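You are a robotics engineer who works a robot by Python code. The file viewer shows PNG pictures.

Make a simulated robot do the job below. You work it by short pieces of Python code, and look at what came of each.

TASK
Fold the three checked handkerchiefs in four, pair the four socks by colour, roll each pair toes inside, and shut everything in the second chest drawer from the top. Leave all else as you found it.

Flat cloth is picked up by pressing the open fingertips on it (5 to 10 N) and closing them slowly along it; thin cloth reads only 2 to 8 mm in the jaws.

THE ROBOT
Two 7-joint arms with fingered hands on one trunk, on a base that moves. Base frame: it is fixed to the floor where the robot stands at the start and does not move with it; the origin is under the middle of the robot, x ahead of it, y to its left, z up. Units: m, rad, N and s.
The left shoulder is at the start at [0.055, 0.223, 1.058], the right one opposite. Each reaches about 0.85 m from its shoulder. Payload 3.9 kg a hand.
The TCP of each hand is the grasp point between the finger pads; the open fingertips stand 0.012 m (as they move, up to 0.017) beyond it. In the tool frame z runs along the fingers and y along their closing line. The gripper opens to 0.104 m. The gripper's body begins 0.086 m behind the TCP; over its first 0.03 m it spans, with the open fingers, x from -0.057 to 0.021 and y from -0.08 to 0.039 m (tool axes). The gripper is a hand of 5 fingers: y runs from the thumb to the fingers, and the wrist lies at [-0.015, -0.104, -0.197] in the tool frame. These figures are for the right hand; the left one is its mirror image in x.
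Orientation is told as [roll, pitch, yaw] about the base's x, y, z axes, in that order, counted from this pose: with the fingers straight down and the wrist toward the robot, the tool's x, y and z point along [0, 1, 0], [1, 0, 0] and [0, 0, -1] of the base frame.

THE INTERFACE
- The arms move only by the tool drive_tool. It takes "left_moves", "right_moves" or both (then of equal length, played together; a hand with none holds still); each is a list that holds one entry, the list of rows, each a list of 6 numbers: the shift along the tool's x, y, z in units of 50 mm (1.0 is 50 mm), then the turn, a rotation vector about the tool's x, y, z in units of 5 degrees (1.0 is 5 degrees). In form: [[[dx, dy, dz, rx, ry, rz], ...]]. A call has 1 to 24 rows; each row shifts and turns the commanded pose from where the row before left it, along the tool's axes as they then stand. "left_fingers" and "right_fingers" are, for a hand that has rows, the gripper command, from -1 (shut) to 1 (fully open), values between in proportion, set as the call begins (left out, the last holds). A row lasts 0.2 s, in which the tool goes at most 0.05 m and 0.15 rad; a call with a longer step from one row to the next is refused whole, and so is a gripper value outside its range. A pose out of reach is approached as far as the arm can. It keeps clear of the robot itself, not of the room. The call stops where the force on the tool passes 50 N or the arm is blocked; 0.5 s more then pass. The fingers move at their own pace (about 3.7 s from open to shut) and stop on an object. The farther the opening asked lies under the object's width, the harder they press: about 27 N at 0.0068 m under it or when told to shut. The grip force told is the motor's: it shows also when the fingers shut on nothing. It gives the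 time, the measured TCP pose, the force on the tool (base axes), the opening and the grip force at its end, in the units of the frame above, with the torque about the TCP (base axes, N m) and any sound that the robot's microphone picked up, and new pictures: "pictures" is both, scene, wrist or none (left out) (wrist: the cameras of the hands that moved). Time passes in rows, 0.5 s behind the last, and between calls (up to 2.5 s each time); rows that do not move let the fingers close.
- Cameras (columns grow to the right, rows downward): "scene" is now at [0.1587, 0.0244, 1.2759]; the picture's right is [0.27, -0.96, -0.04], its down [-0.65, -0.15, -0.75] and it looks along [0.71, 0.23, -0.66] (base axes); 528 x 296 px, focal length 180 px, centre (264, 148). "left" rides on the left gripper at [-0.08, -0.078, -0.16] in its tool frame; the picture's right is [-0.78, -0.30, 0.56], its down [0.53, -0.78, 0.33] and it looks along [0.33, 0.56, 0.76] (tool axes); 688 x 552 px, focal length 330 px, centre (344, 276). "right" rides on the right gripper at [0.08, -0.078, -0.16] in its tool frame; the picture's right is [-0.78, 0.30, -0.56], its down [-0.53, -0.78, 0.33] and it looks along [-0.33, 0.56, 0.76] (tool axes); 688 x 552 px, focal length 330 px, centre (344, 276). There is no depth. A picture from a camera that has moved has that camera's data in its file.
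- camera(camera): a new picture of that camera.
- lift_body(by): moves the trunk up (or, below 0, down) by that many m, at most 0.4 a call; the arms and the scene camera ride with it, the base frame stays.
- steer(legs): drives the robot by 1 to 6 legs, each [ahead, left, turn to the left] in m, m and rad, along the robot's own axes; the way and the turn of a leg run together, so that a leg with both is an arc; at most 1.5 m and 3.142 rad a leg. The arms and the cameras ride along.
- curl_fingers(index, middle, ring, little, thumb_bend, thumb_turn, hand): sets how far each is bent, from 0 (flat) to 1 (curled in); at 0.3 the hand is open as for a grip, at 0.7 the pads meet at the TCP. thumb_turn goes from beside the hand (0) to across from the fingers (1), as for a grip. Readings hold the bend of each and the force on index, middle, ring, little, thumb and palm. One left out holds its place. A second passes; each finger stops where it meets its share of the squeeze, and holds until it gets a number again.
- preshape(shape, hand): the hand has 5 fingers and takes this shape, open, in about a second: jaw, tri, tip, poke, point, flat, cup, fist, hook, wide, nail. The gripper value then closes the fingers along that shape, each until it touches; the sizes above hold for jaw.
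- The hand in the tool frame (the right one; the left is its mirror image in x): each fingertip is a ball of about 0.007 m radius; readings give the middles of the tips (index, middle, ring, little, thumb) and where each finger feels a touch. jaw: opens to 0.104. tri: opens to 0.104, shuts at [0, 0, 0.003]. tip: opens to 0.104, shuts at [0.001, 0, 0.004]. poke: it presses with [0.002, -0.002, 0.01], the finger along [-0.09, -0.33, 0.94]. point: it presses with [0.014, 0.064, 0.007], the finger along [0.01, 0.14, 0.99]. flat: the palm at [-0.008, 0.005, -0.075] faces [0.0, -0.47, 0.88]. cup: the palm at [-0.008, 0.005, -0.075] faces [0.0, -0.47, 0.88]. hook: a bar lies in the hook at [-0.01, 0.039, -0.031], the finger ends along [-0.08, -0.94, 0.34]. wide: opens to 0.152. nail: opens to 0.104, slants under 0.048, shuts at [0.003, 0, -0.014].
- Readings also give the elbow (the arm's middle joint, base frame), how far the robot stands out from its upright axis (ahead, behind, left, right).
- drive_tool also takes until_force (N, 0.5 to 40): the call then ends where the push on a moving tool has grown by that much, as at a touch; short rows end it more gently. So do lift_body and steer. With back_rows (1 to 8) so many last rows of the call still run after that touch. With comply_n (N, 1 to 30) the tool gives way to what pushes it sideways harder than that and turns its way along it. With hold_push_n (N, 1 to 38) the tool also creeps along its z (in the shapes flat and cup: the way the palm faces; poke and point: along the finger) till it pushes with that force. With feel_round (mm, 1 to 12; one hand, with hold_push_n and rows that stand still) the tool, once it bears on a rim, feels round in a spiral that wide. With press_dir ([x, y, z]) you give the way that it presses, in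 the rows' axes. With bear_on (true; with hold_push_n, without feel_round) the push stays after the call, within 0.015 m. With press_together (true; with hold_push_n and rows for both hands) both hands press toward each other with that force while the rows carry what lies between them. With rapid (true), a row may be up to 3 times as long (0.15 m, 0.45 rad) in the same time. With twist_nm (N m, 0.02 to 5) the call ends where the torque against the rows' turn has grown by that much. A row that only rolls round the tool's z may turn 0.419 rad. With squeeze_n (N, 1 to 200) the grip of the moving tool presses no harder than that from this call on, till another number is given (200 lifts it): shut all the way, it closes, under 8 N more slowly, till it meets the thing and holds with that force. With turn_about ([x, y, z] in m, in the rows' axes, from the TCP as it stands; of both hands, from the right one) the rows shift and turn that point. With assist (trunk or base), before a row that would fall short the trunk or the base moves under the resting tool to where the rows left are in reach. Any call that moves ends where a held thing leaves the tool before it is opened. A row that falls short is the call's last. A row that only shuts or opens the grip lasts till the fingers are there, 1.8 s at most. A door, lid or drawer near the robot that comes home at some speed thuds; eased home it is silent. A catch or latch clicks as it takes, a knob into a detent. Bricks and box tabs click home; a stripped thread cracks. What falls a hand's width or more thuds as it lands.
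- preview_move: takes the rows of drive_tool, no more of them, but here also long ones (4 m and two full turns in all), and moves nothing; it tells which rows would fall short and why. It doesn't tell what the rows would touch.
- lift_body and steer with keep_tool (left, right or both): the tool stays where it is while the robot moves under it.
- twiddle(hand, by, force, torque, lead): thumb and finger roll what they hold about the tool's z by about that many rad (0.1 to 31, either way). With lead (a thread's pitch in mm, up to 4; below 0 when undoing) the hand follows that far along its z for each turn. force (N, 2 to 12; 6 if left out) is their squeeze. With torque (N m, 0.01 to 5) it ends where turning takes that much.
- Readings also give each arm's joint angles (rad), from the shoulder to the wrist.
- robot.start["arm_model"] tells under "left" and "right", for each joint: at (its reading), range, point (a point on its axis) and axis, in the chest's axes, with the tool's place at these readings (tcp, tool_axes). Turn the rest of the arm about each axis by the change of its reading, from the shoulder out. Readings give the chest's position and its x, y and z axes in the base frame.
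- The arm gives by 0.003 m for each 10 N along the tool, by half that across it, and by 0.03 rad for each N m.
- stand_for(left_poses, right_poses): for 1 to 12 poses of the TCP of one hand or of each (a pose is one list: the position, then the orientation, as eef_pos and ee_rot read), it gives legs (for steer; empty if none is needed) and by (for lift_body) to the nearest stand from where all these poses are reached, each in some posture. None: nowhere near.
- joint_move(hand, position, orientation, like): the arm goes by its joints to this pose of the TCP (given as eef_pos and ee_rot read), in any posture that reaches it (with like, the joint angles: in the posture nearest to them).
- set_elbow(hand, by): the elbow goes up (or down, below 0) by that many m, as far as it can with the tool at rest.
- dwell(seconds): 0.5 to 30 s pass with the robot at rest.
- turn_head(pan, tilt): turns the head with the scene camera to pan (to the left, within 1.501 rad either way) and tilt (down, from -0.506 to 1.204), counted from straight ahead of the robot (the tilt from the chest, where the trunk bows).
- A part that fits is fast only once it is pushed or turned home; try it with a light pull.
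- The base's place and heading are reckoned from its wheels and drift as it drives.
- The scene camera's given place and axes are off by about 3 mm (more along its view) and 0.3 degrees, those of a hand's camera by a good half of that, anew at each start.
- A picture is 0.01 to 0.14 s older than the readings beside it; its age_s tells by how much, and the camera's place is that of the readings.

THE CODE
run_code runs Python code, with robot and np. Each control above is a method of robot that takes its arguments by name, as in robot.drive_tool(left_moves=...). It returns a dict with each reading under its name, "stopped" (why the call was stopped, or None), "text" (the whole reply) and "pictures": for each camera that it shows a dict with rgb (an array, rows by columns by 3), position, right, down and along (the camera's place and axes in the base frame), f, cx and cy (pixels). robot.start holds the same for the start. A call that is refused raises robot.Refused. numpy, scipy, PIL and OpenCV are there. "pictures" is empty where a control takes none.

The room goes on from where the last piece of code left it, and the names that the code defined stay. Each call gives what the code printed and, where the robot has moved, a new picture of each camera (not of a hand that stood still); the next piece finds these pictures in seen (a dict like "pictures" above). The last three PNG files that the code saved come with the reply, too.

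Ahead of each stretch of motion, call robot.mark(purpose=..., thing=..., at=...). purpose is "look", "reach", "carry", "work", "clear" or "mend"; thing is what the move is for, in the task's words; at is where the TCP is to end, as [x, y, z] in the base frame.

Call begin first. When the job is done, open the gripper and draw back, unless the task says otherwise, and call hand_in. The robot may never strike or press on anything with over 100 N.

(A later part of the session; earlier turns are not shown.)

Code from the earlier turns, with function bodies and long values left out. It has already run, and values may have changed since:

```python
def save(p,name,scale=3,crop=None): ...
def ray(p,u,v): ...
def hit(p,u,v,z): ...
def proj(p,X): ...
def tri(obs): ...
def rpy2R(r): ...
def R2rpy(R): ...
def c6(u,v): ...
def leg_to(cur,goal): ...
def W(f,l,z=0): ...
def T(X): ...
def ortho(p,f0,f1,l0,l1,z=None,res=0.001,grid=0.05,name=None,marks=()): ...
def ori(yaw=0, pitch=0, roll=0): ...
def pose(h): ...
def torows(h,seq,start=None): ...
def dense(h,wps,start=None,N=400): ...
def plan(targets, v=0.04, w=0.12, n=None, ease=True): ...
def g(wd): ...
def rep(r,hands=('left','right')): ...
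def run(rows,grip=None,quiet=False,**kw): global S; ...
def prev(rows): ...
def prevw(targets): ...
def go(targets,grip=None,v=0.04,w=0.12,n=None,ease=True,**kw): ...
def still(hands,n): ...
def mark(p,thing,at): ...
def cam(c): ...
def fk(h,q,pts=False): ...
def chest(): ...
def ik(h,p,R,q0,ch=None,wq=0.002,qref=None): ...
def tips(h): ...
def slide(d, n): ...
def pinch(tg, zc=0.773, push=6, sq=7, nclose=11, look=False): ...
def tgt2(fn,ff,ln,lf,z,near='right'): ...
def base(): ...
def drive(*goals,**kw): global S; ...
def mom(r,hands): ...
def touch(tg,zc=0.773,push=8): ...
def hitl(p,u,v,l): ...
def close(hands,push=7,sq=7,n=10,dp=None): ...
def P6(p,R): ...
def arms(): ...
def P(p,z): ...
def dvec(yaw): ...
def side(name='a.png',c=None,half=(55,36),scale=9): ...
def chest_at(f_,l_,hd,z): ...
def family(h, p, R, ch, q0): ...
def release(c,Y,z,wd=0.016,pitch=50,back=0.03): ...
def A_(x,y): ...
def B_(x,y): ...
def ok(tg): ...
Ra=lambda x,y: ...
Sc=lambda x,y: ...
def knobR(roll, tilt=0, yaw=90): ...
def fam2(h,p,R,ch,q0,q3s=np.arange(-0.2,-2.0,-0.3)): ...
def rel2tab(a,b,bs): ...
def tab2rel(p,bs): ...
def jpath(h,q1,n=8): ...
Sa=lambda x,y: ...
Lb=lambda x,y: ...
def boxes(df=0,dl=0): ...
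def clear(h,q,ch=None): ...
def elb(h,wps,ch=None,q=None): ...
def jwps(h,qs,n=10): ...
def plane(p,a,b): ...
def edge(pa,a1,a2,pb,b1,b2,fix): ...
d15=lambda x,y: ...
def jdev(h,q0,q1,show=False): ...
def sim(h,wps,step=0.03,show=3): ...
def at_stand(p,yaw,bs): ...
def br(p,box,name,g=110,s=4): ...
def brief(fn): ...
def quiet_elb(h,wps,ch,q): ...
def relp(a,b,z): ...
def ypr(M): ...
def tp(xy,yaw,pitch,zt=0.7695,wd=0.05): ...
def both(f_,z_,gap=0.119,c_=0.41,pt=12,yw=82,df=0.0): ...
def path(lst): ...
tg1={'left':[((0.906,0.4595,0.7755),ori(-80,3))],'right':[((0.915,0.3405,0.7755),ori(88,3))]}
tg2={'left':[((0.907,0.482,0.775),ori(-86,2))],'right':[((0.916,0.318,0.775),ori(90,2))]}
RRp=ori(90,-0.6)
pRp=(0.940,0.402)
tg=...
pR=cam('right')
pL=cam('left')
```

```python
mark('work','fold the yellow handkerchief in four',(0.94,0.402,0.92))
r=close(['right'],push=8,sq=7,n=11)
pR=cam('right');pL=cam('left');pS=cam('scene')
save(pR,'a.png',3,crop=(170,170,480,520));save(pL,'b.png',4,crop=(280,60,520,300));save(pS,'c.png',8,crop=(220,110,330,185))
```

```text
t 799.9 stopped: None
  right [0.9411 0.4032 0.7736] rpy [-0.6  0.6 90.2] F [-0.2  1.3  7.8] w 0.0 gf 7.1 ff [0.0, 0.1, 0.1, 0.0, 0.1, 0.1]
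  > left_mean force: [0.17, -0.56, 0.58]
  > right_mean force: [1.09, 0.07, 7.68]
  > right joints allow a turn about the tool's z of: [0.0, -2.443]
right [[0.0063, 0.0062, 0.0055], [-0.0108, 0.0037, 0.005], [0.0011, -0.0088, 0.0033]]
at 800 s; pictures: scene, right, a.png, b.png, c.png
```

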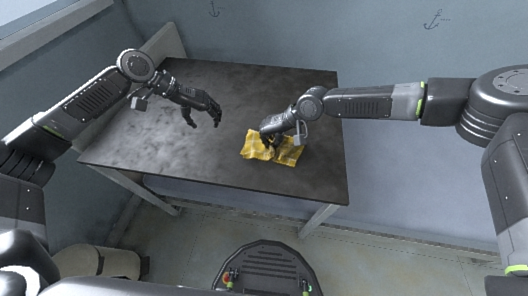

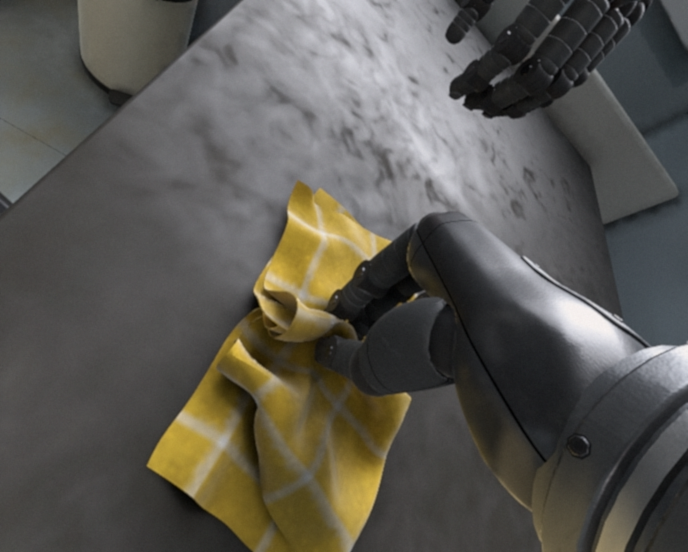

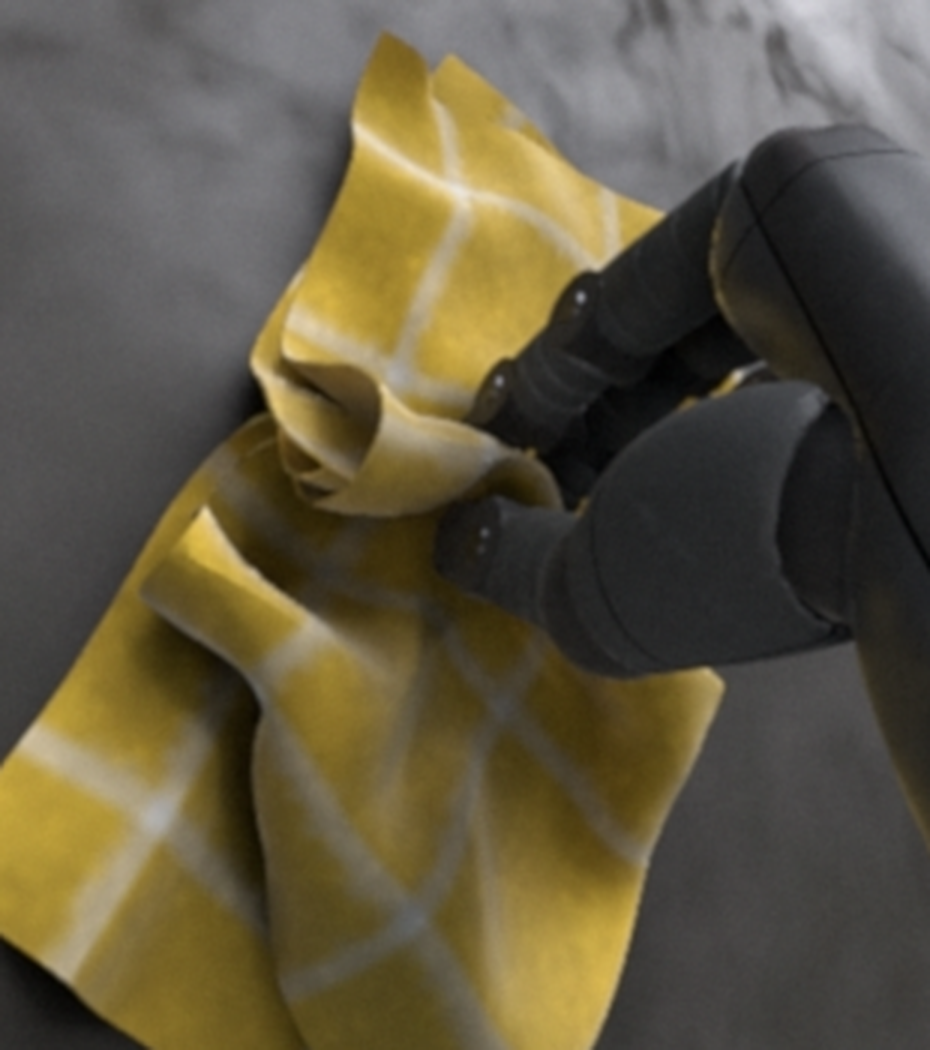

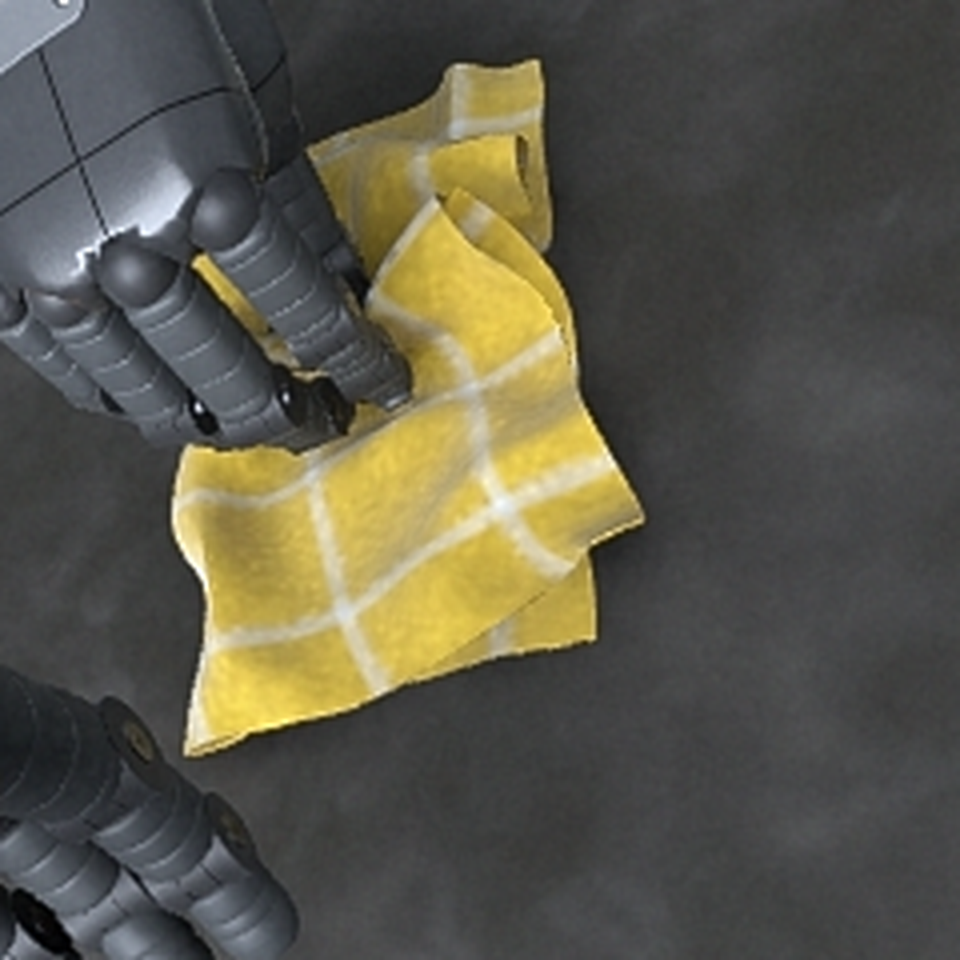

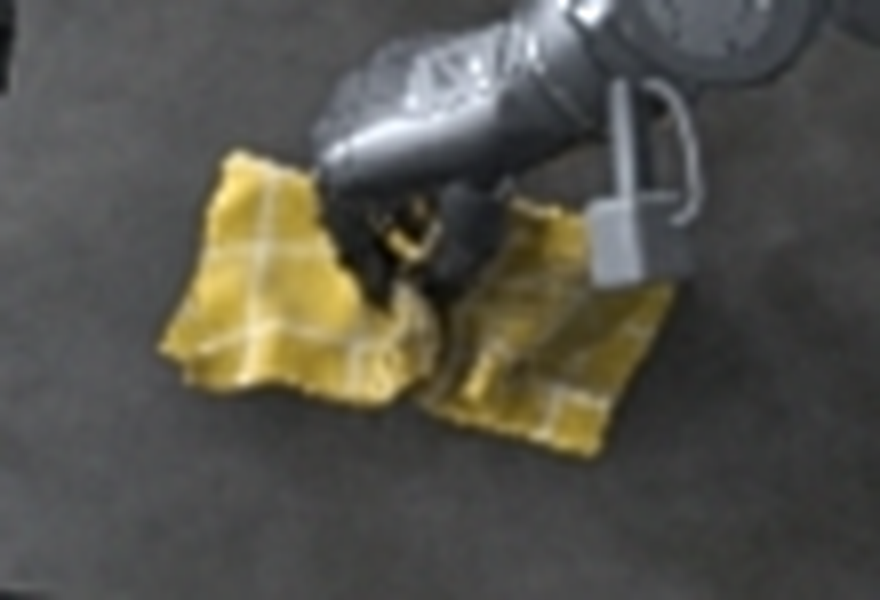

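```python
r=go({'right':[((0.94,0.403,0.82),ori(90,0)),((0.935,0.403,0.905),ori(90,0))]},v=0.015)
pR=cam('right');pL=cam('left');pS=cam('scene')
save(pR,'a.png',3.5,crop=(170,220,450,500));save(pL,'b.png',4.5,crop=(280,0,520,220));save(pS,'c.png',9,crop=(230,90,320,180))
```

```text
t 802.6 stopped: None
  right [0.935  0.4026 0.9006] rpy [ 0.2  0.  89.7] F [-0.1  0.4  0.5] w 0.0 gf 7.3 ff [0.0, 0.0, 0.0, 0.1, 0.0, 0.0]
  > right joints allow a turn about the tool's z of: [0.349, -2.443]
at 803 s; pictures: scene, right, a.png, b.png, c.png
```

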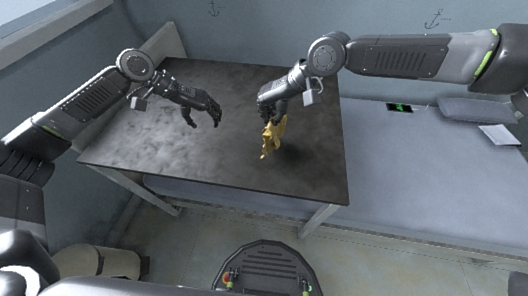

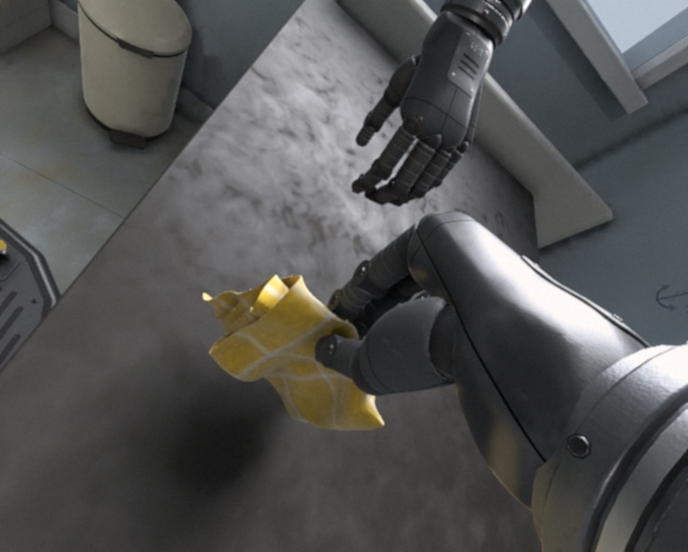

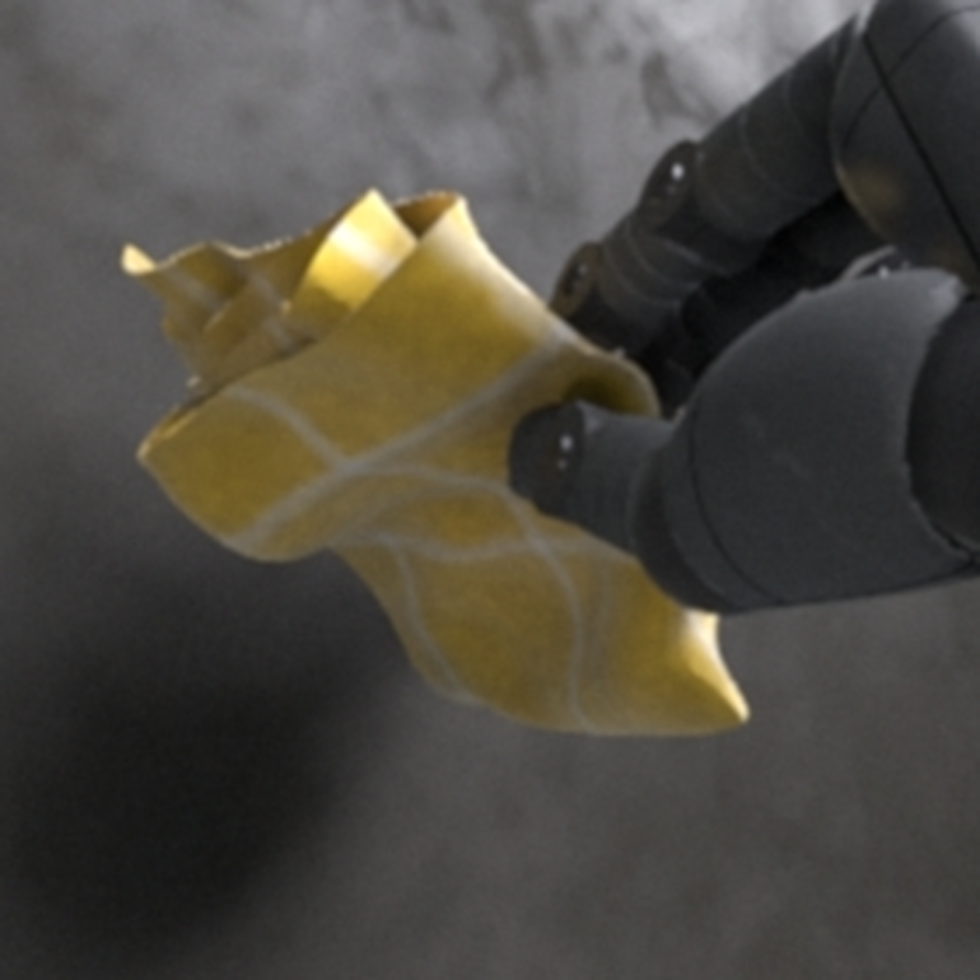

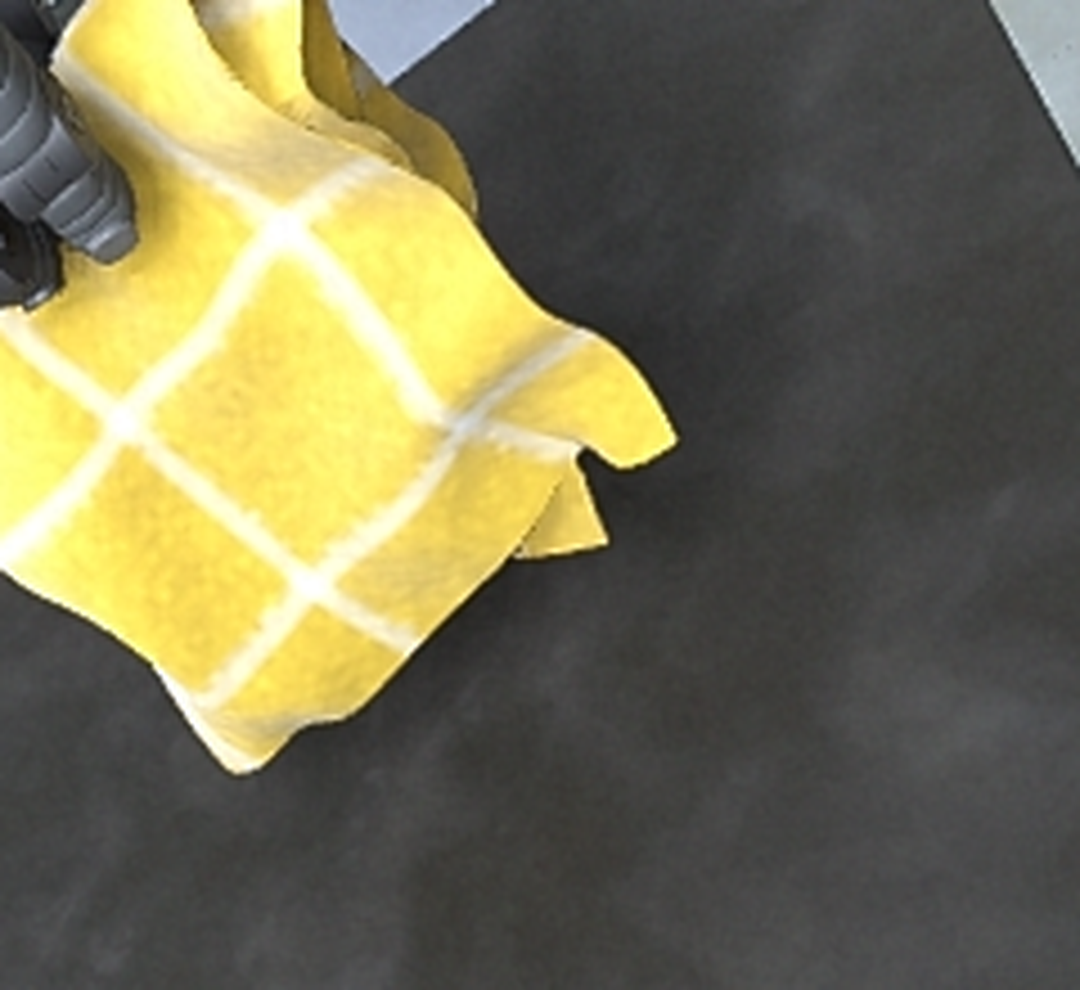

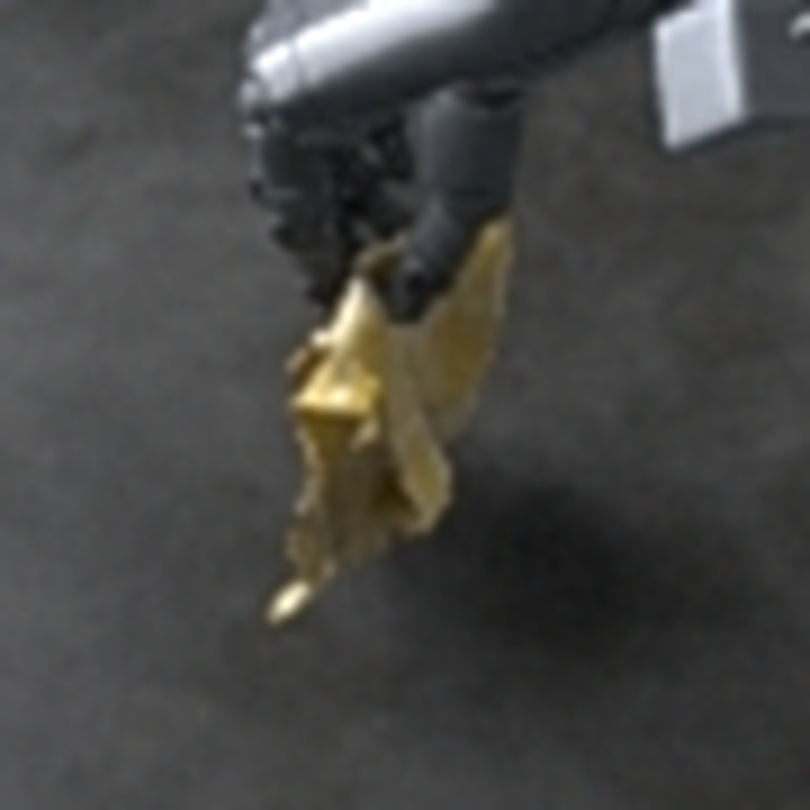

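```python
tg={'right':[((0.915,0.385,0.90),ori(12,0))],'left':[((0.91,0.60,0.87),ori(-66,6))]}
assert ok(tg)
mark('carry','yellow handkerchief',(0.915,0.385,0.90))
r=go(tg,v=0.02,w=0.1)
pR=cam('right');pL=cam('left');pS=cam('scene')
save(pR,'a.png',3.5,crop=(170,220,450,500));save(pL,'b.png',4.5,crop=(280,0,540,240));save(pS,'c.png',9,crop=(230,90,320,180))
```

```text
t 806.7 stopped: None
  right [0.9148 0.385  0.9006] rpy [-0.   0.1 12.2] F [-0.2  0.7  0.1] w 0.0 gf 6.6 ff [0.1, 0.0, 0.1, 0.0, 0.0, 0.1]
  left [0.911  0.5998 0.8702] rpy [  0.4  -5.9 -65.9] F [ 0.6 -0.2  0.3] w 0.0508 gf 0.0 ff [0.1, 0.0, 0.0, 0.0, 0.0, 0.0]
  > left joints allow a turn about the tool's z of: [2.618, -3.142]
  > right joints allow a turn about the tool's z of: [2.094, -0.873]
at 807 s; pictures: scene, right, left, a.png, b.png, c.png
```

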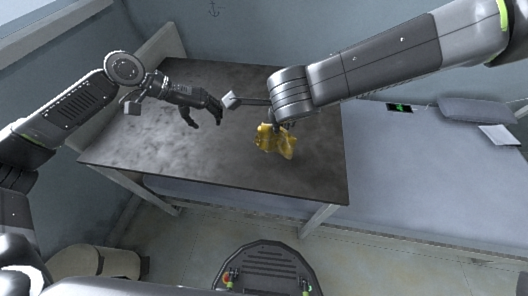

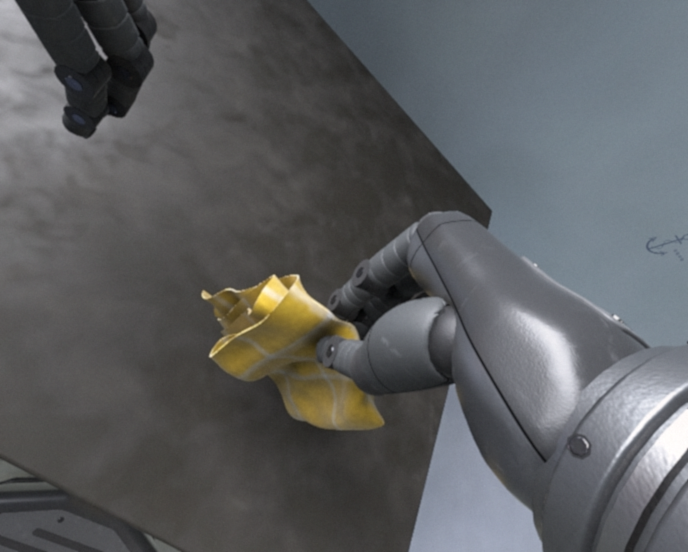

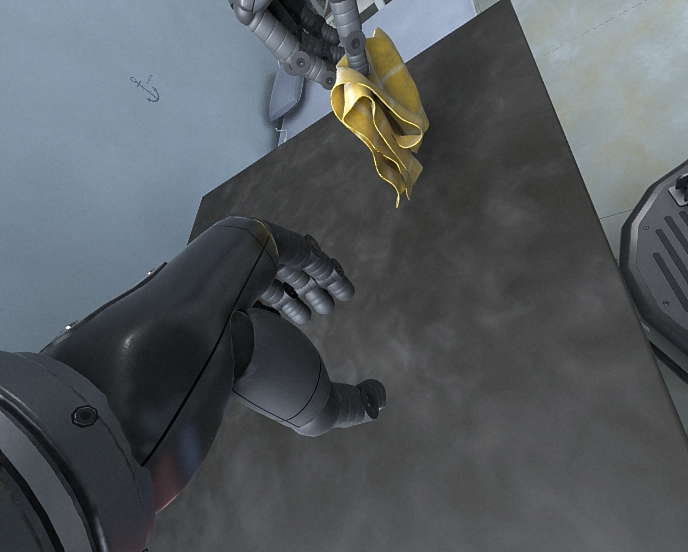

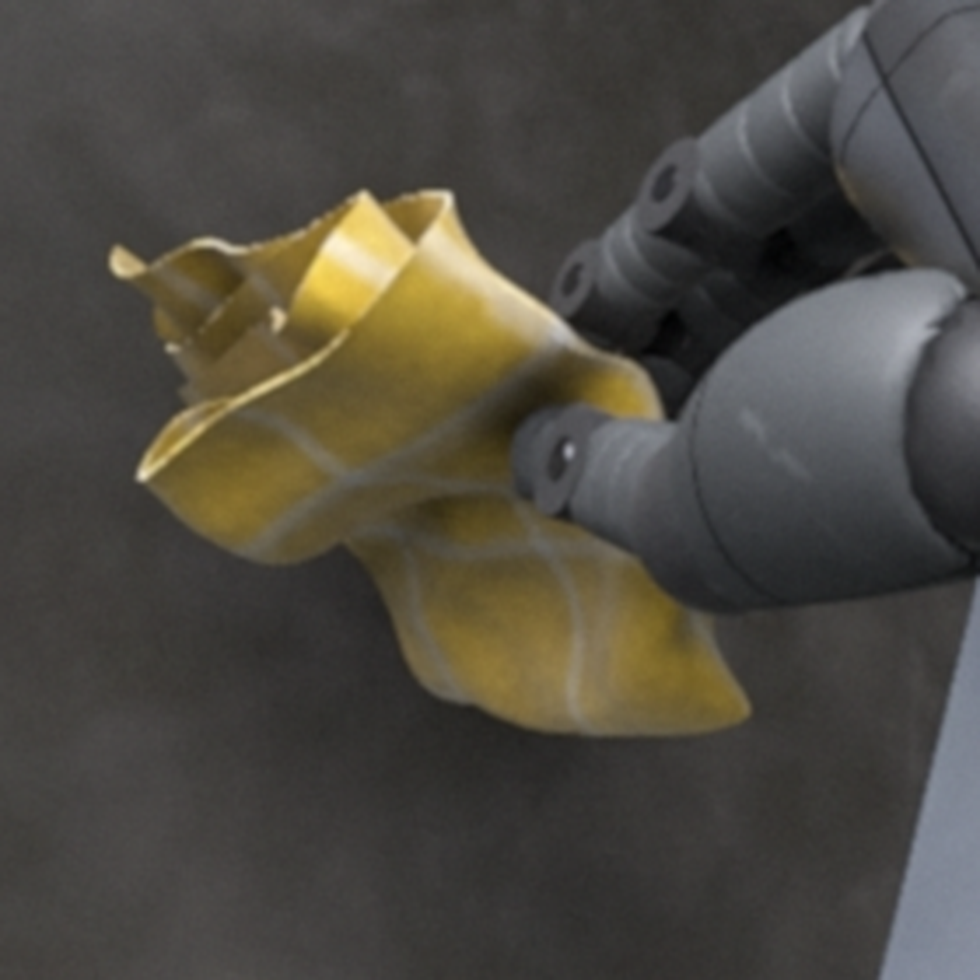

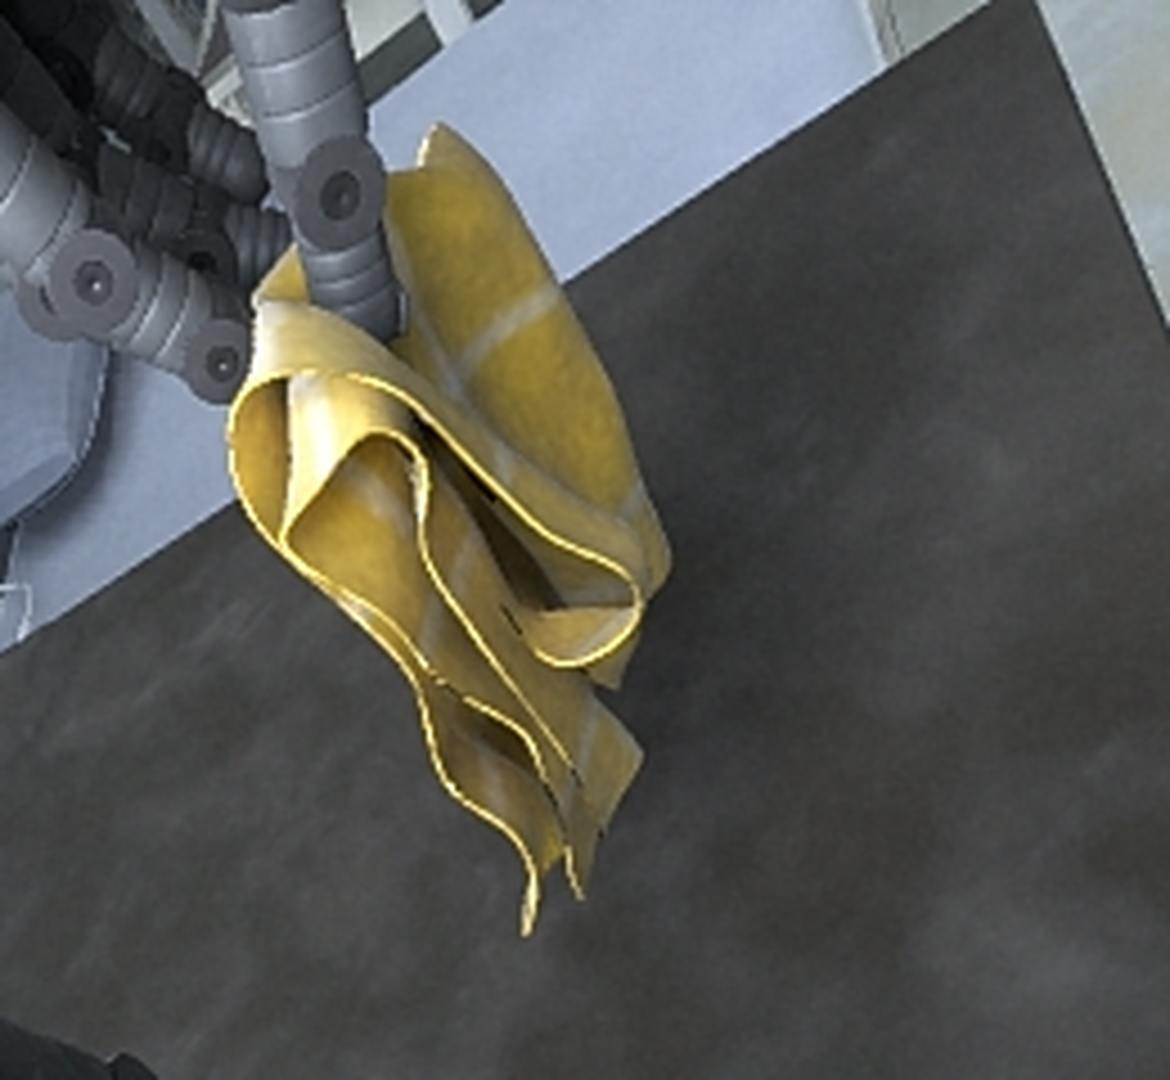

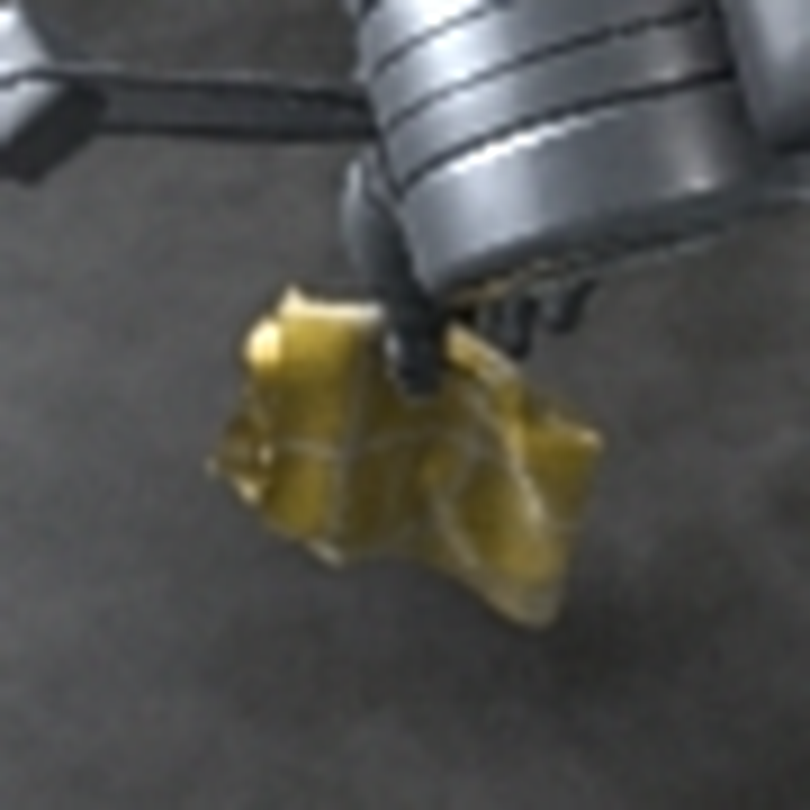

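```python
tg={'right':[((0.915,0.385,0.856),ori(12,0)),((0.895,0.381,0.84),ori(12,0)),((0.862,0.374,0.832),ori(12,0))]}
assert ok(tg)
mark('mend','yellow handkerchief: free its curled corner',(0.862,0.374,0.832))
r=go(tg,v=0.014)
pR=cam('right');pL=cam('left')
save(pR,'a.png',3.5,crop=(170,180,470,500));save(pL,'b.png',4.5,crop=(340,40,600,280))
```

```text
t 808.9 stopped: None
  right [0.8616 0.3735 0.8321] rpy [ 0.   0.  12.3] F [-0.2  0.6  0.3] w 0.0 gf 6.9 ff [0.0, 0.0, 0.0, 0.0, 0.0, 0.0]
  > right joints allow a turn about the tool's z of: [1.396, -1.222]
at 809 s; pictures: scene, right, a.png, b.png
```

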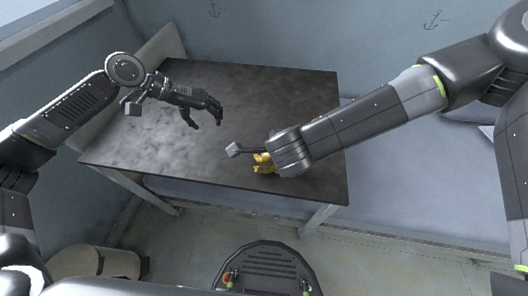

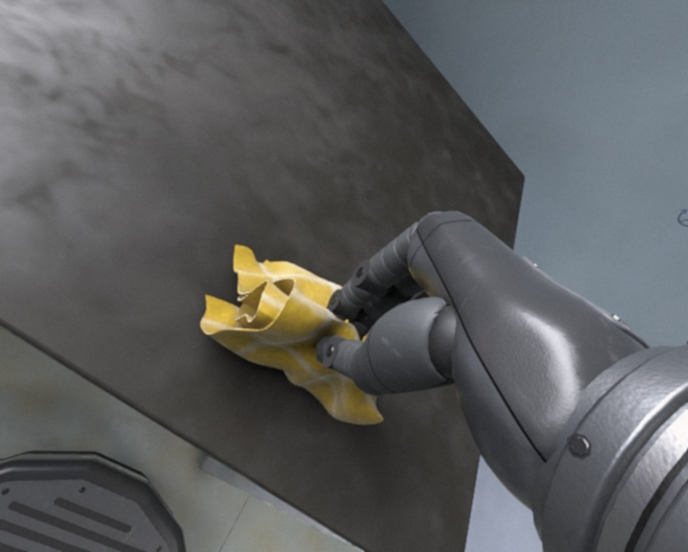

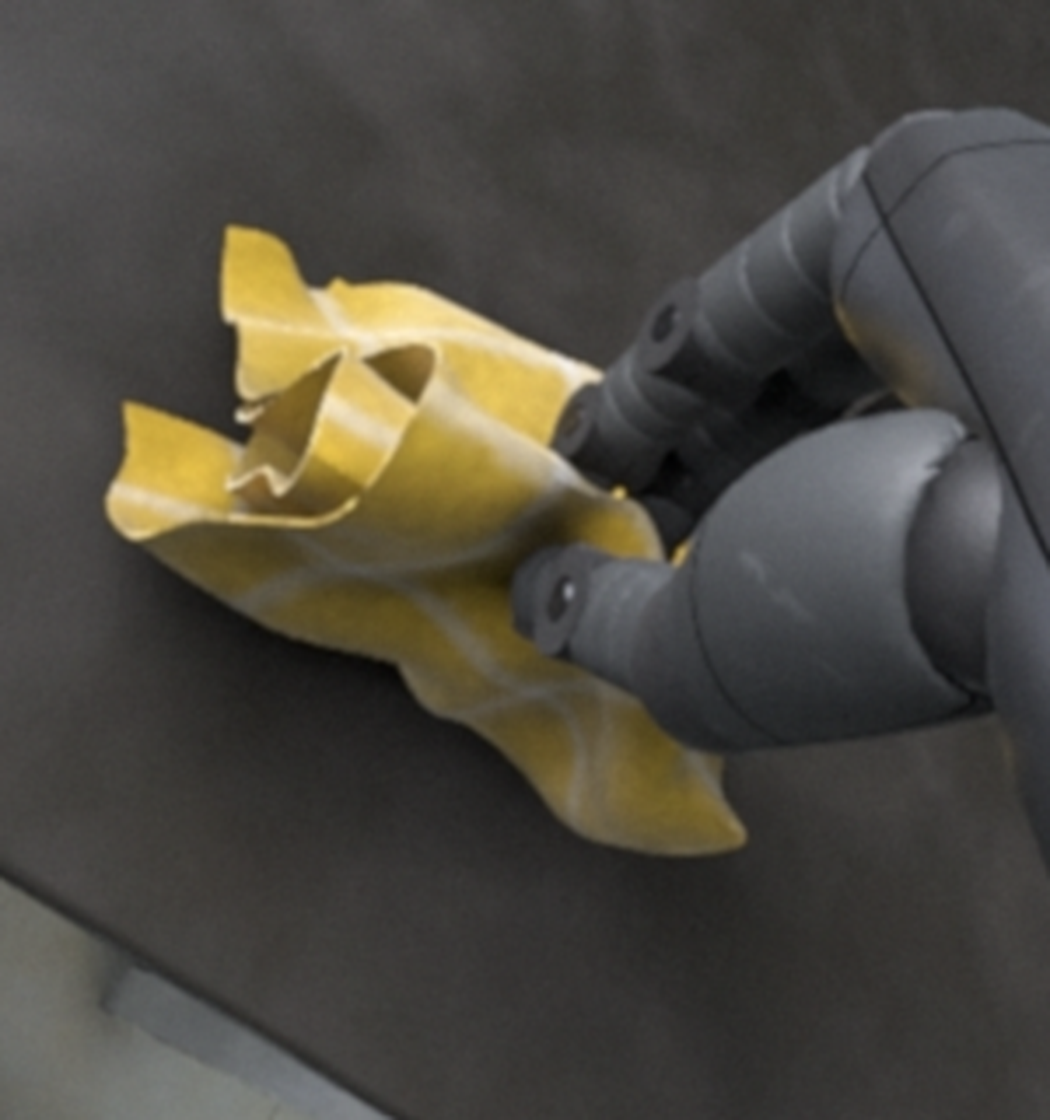

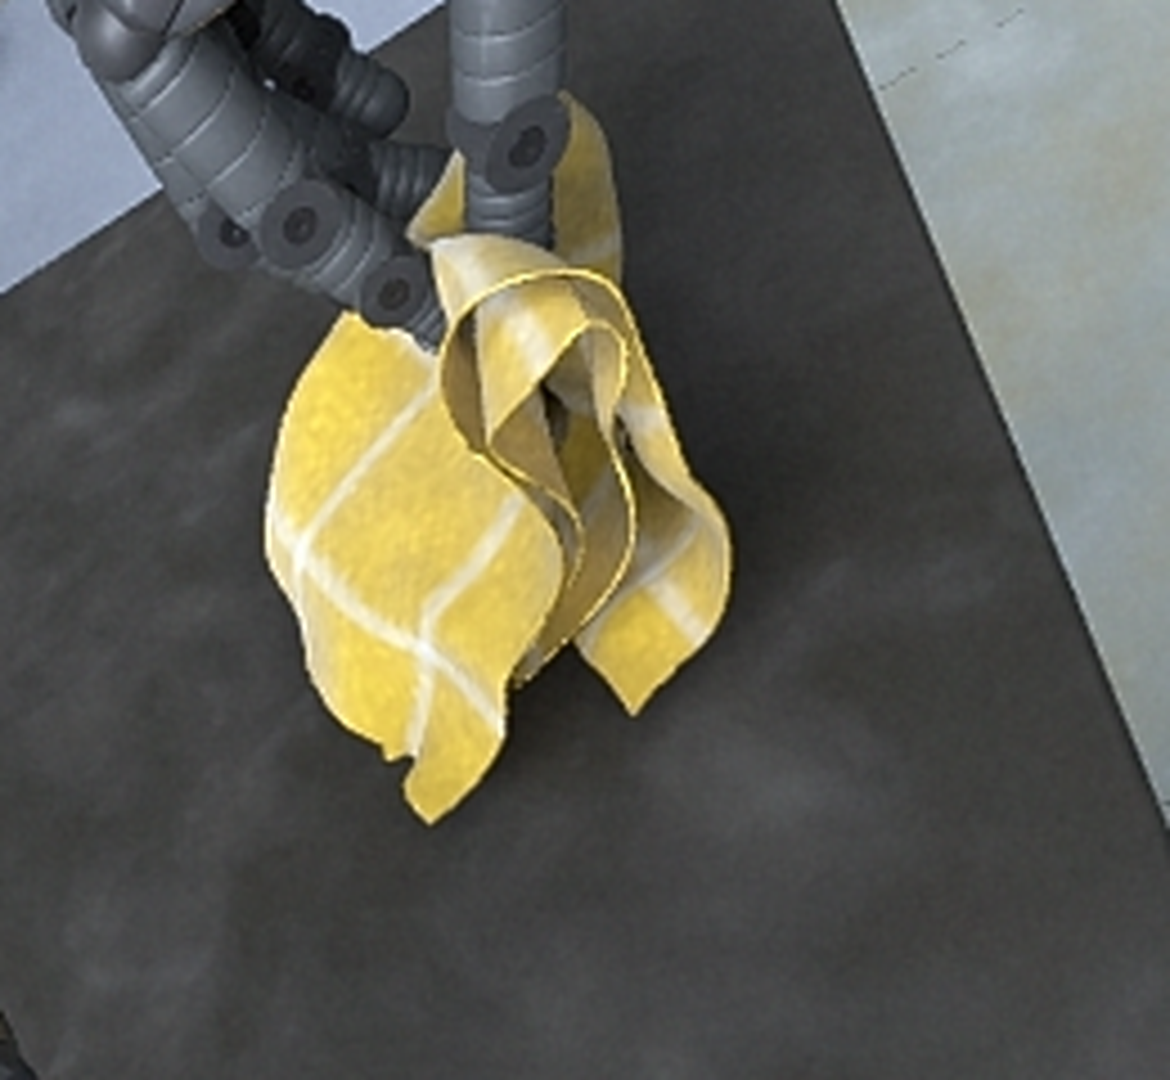

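```python
tg={'right':[((0.856,0.372,0.865),ori(12,0)),((0.875,0.36,0.905),ori(12,0))]}
assert ok(tg)
mark('carry','yellow handkerchief',(0.875,0.36,0.905))
r=go(tg,v=0.016)
pR=cam('right');pL=cam('left')
save(pR,'a.png',3.5,crop=(170,220,450,500));save(pL,'b.png',5,crop=(320,0,540,220));arms()
```

```text
t 810.8 stopped: None
  right [0.8758 0.3602 0.9048] rpy [-0.1  0.2 11.8] F [-0.7  0.7  0.1] w 0.0 gf 6.7 ff [0.0, 0.1, 0.0, 0.0, 0.1, 0.0]
  > right joints allow a turn about the tool's z of: [1.92, -4.363]
  left elbow [0.597  0.8354 1.003 ] q [1.126, 1.061, -0.916, 1.778, 1.812, -1.178, -0.731]
  right elbow [0.8395 0.0493 1.217 ] q [2.142, 0.325, -1.932, 2.189, 1.152, -1.306, 1.89]
  chest [0.4746 0.3141 1.0908] pitch 0.123 travel [-0.207, 0.184] [0.54, 0.41, 0.58, 0.38]
at 811 s; pictures: scene, right, a.png, b.png
```

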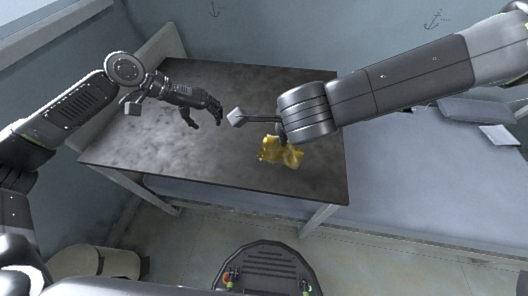

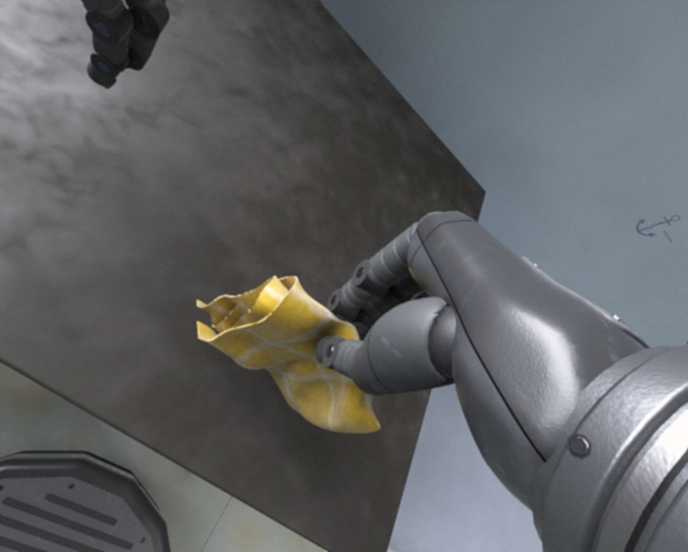

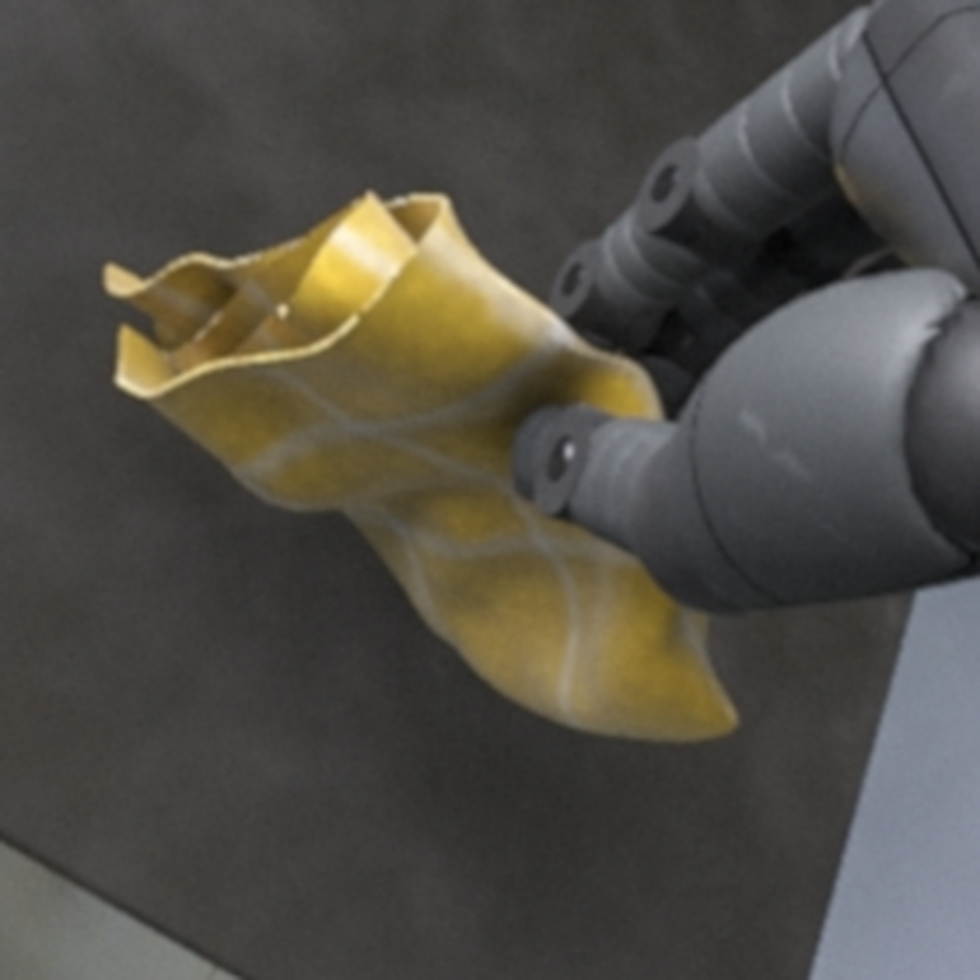

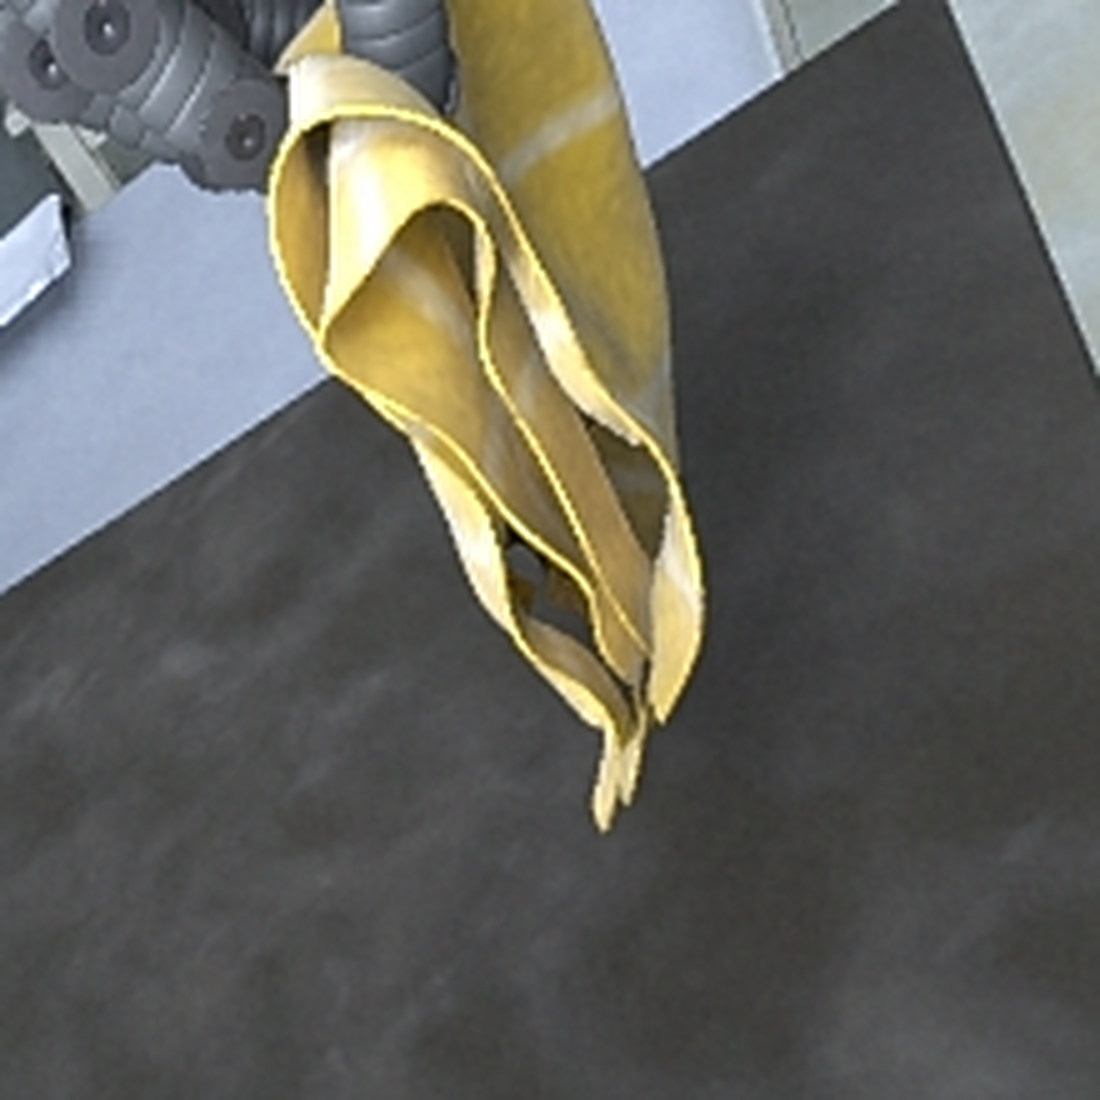

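```python
mark('carry','yellow handkerchief to the second drawer',(-0.06,0.62,0.905))
r=drive((0.215,0.126,45),(0.085,0.136,98),(0.04,0.22,105))
pR=cam('right');pL=cam('left');pS=cam('scene')
save(pS,'s.png',2.5);save(pL,'l.png',1.5);save(pR,'r.png',1.5);arms()
print(T(pose('left')[0]),T(pose('right')[0]))
```

```text
base [  0.0453   0.2173 104.5648] None [0.54, 0.41, 0.58, 0.38]
  left elbow [-0.4879  0.2799  1.004 ] q [1.126, 1.061, -0.916, 1.782, 1.81, -1.178, -0.73]
  right elbow [0.2629 0.6141 1.218 ] q [2.142, 0.325, -1.932, 2.19, 1.15, -1.306, 1.892]
  chest [0.0442 0.2202 1.0909] pitch 0.123 travel [-0.207, 0.184] [0.54, 0.41, 0.58, 0.38]
[-0.2911  0.6188  0.8703] [-0.0493  0.6128  0.9051]
at 817 s; pictures: scene, right, left, s.png, l.png, r.png
```

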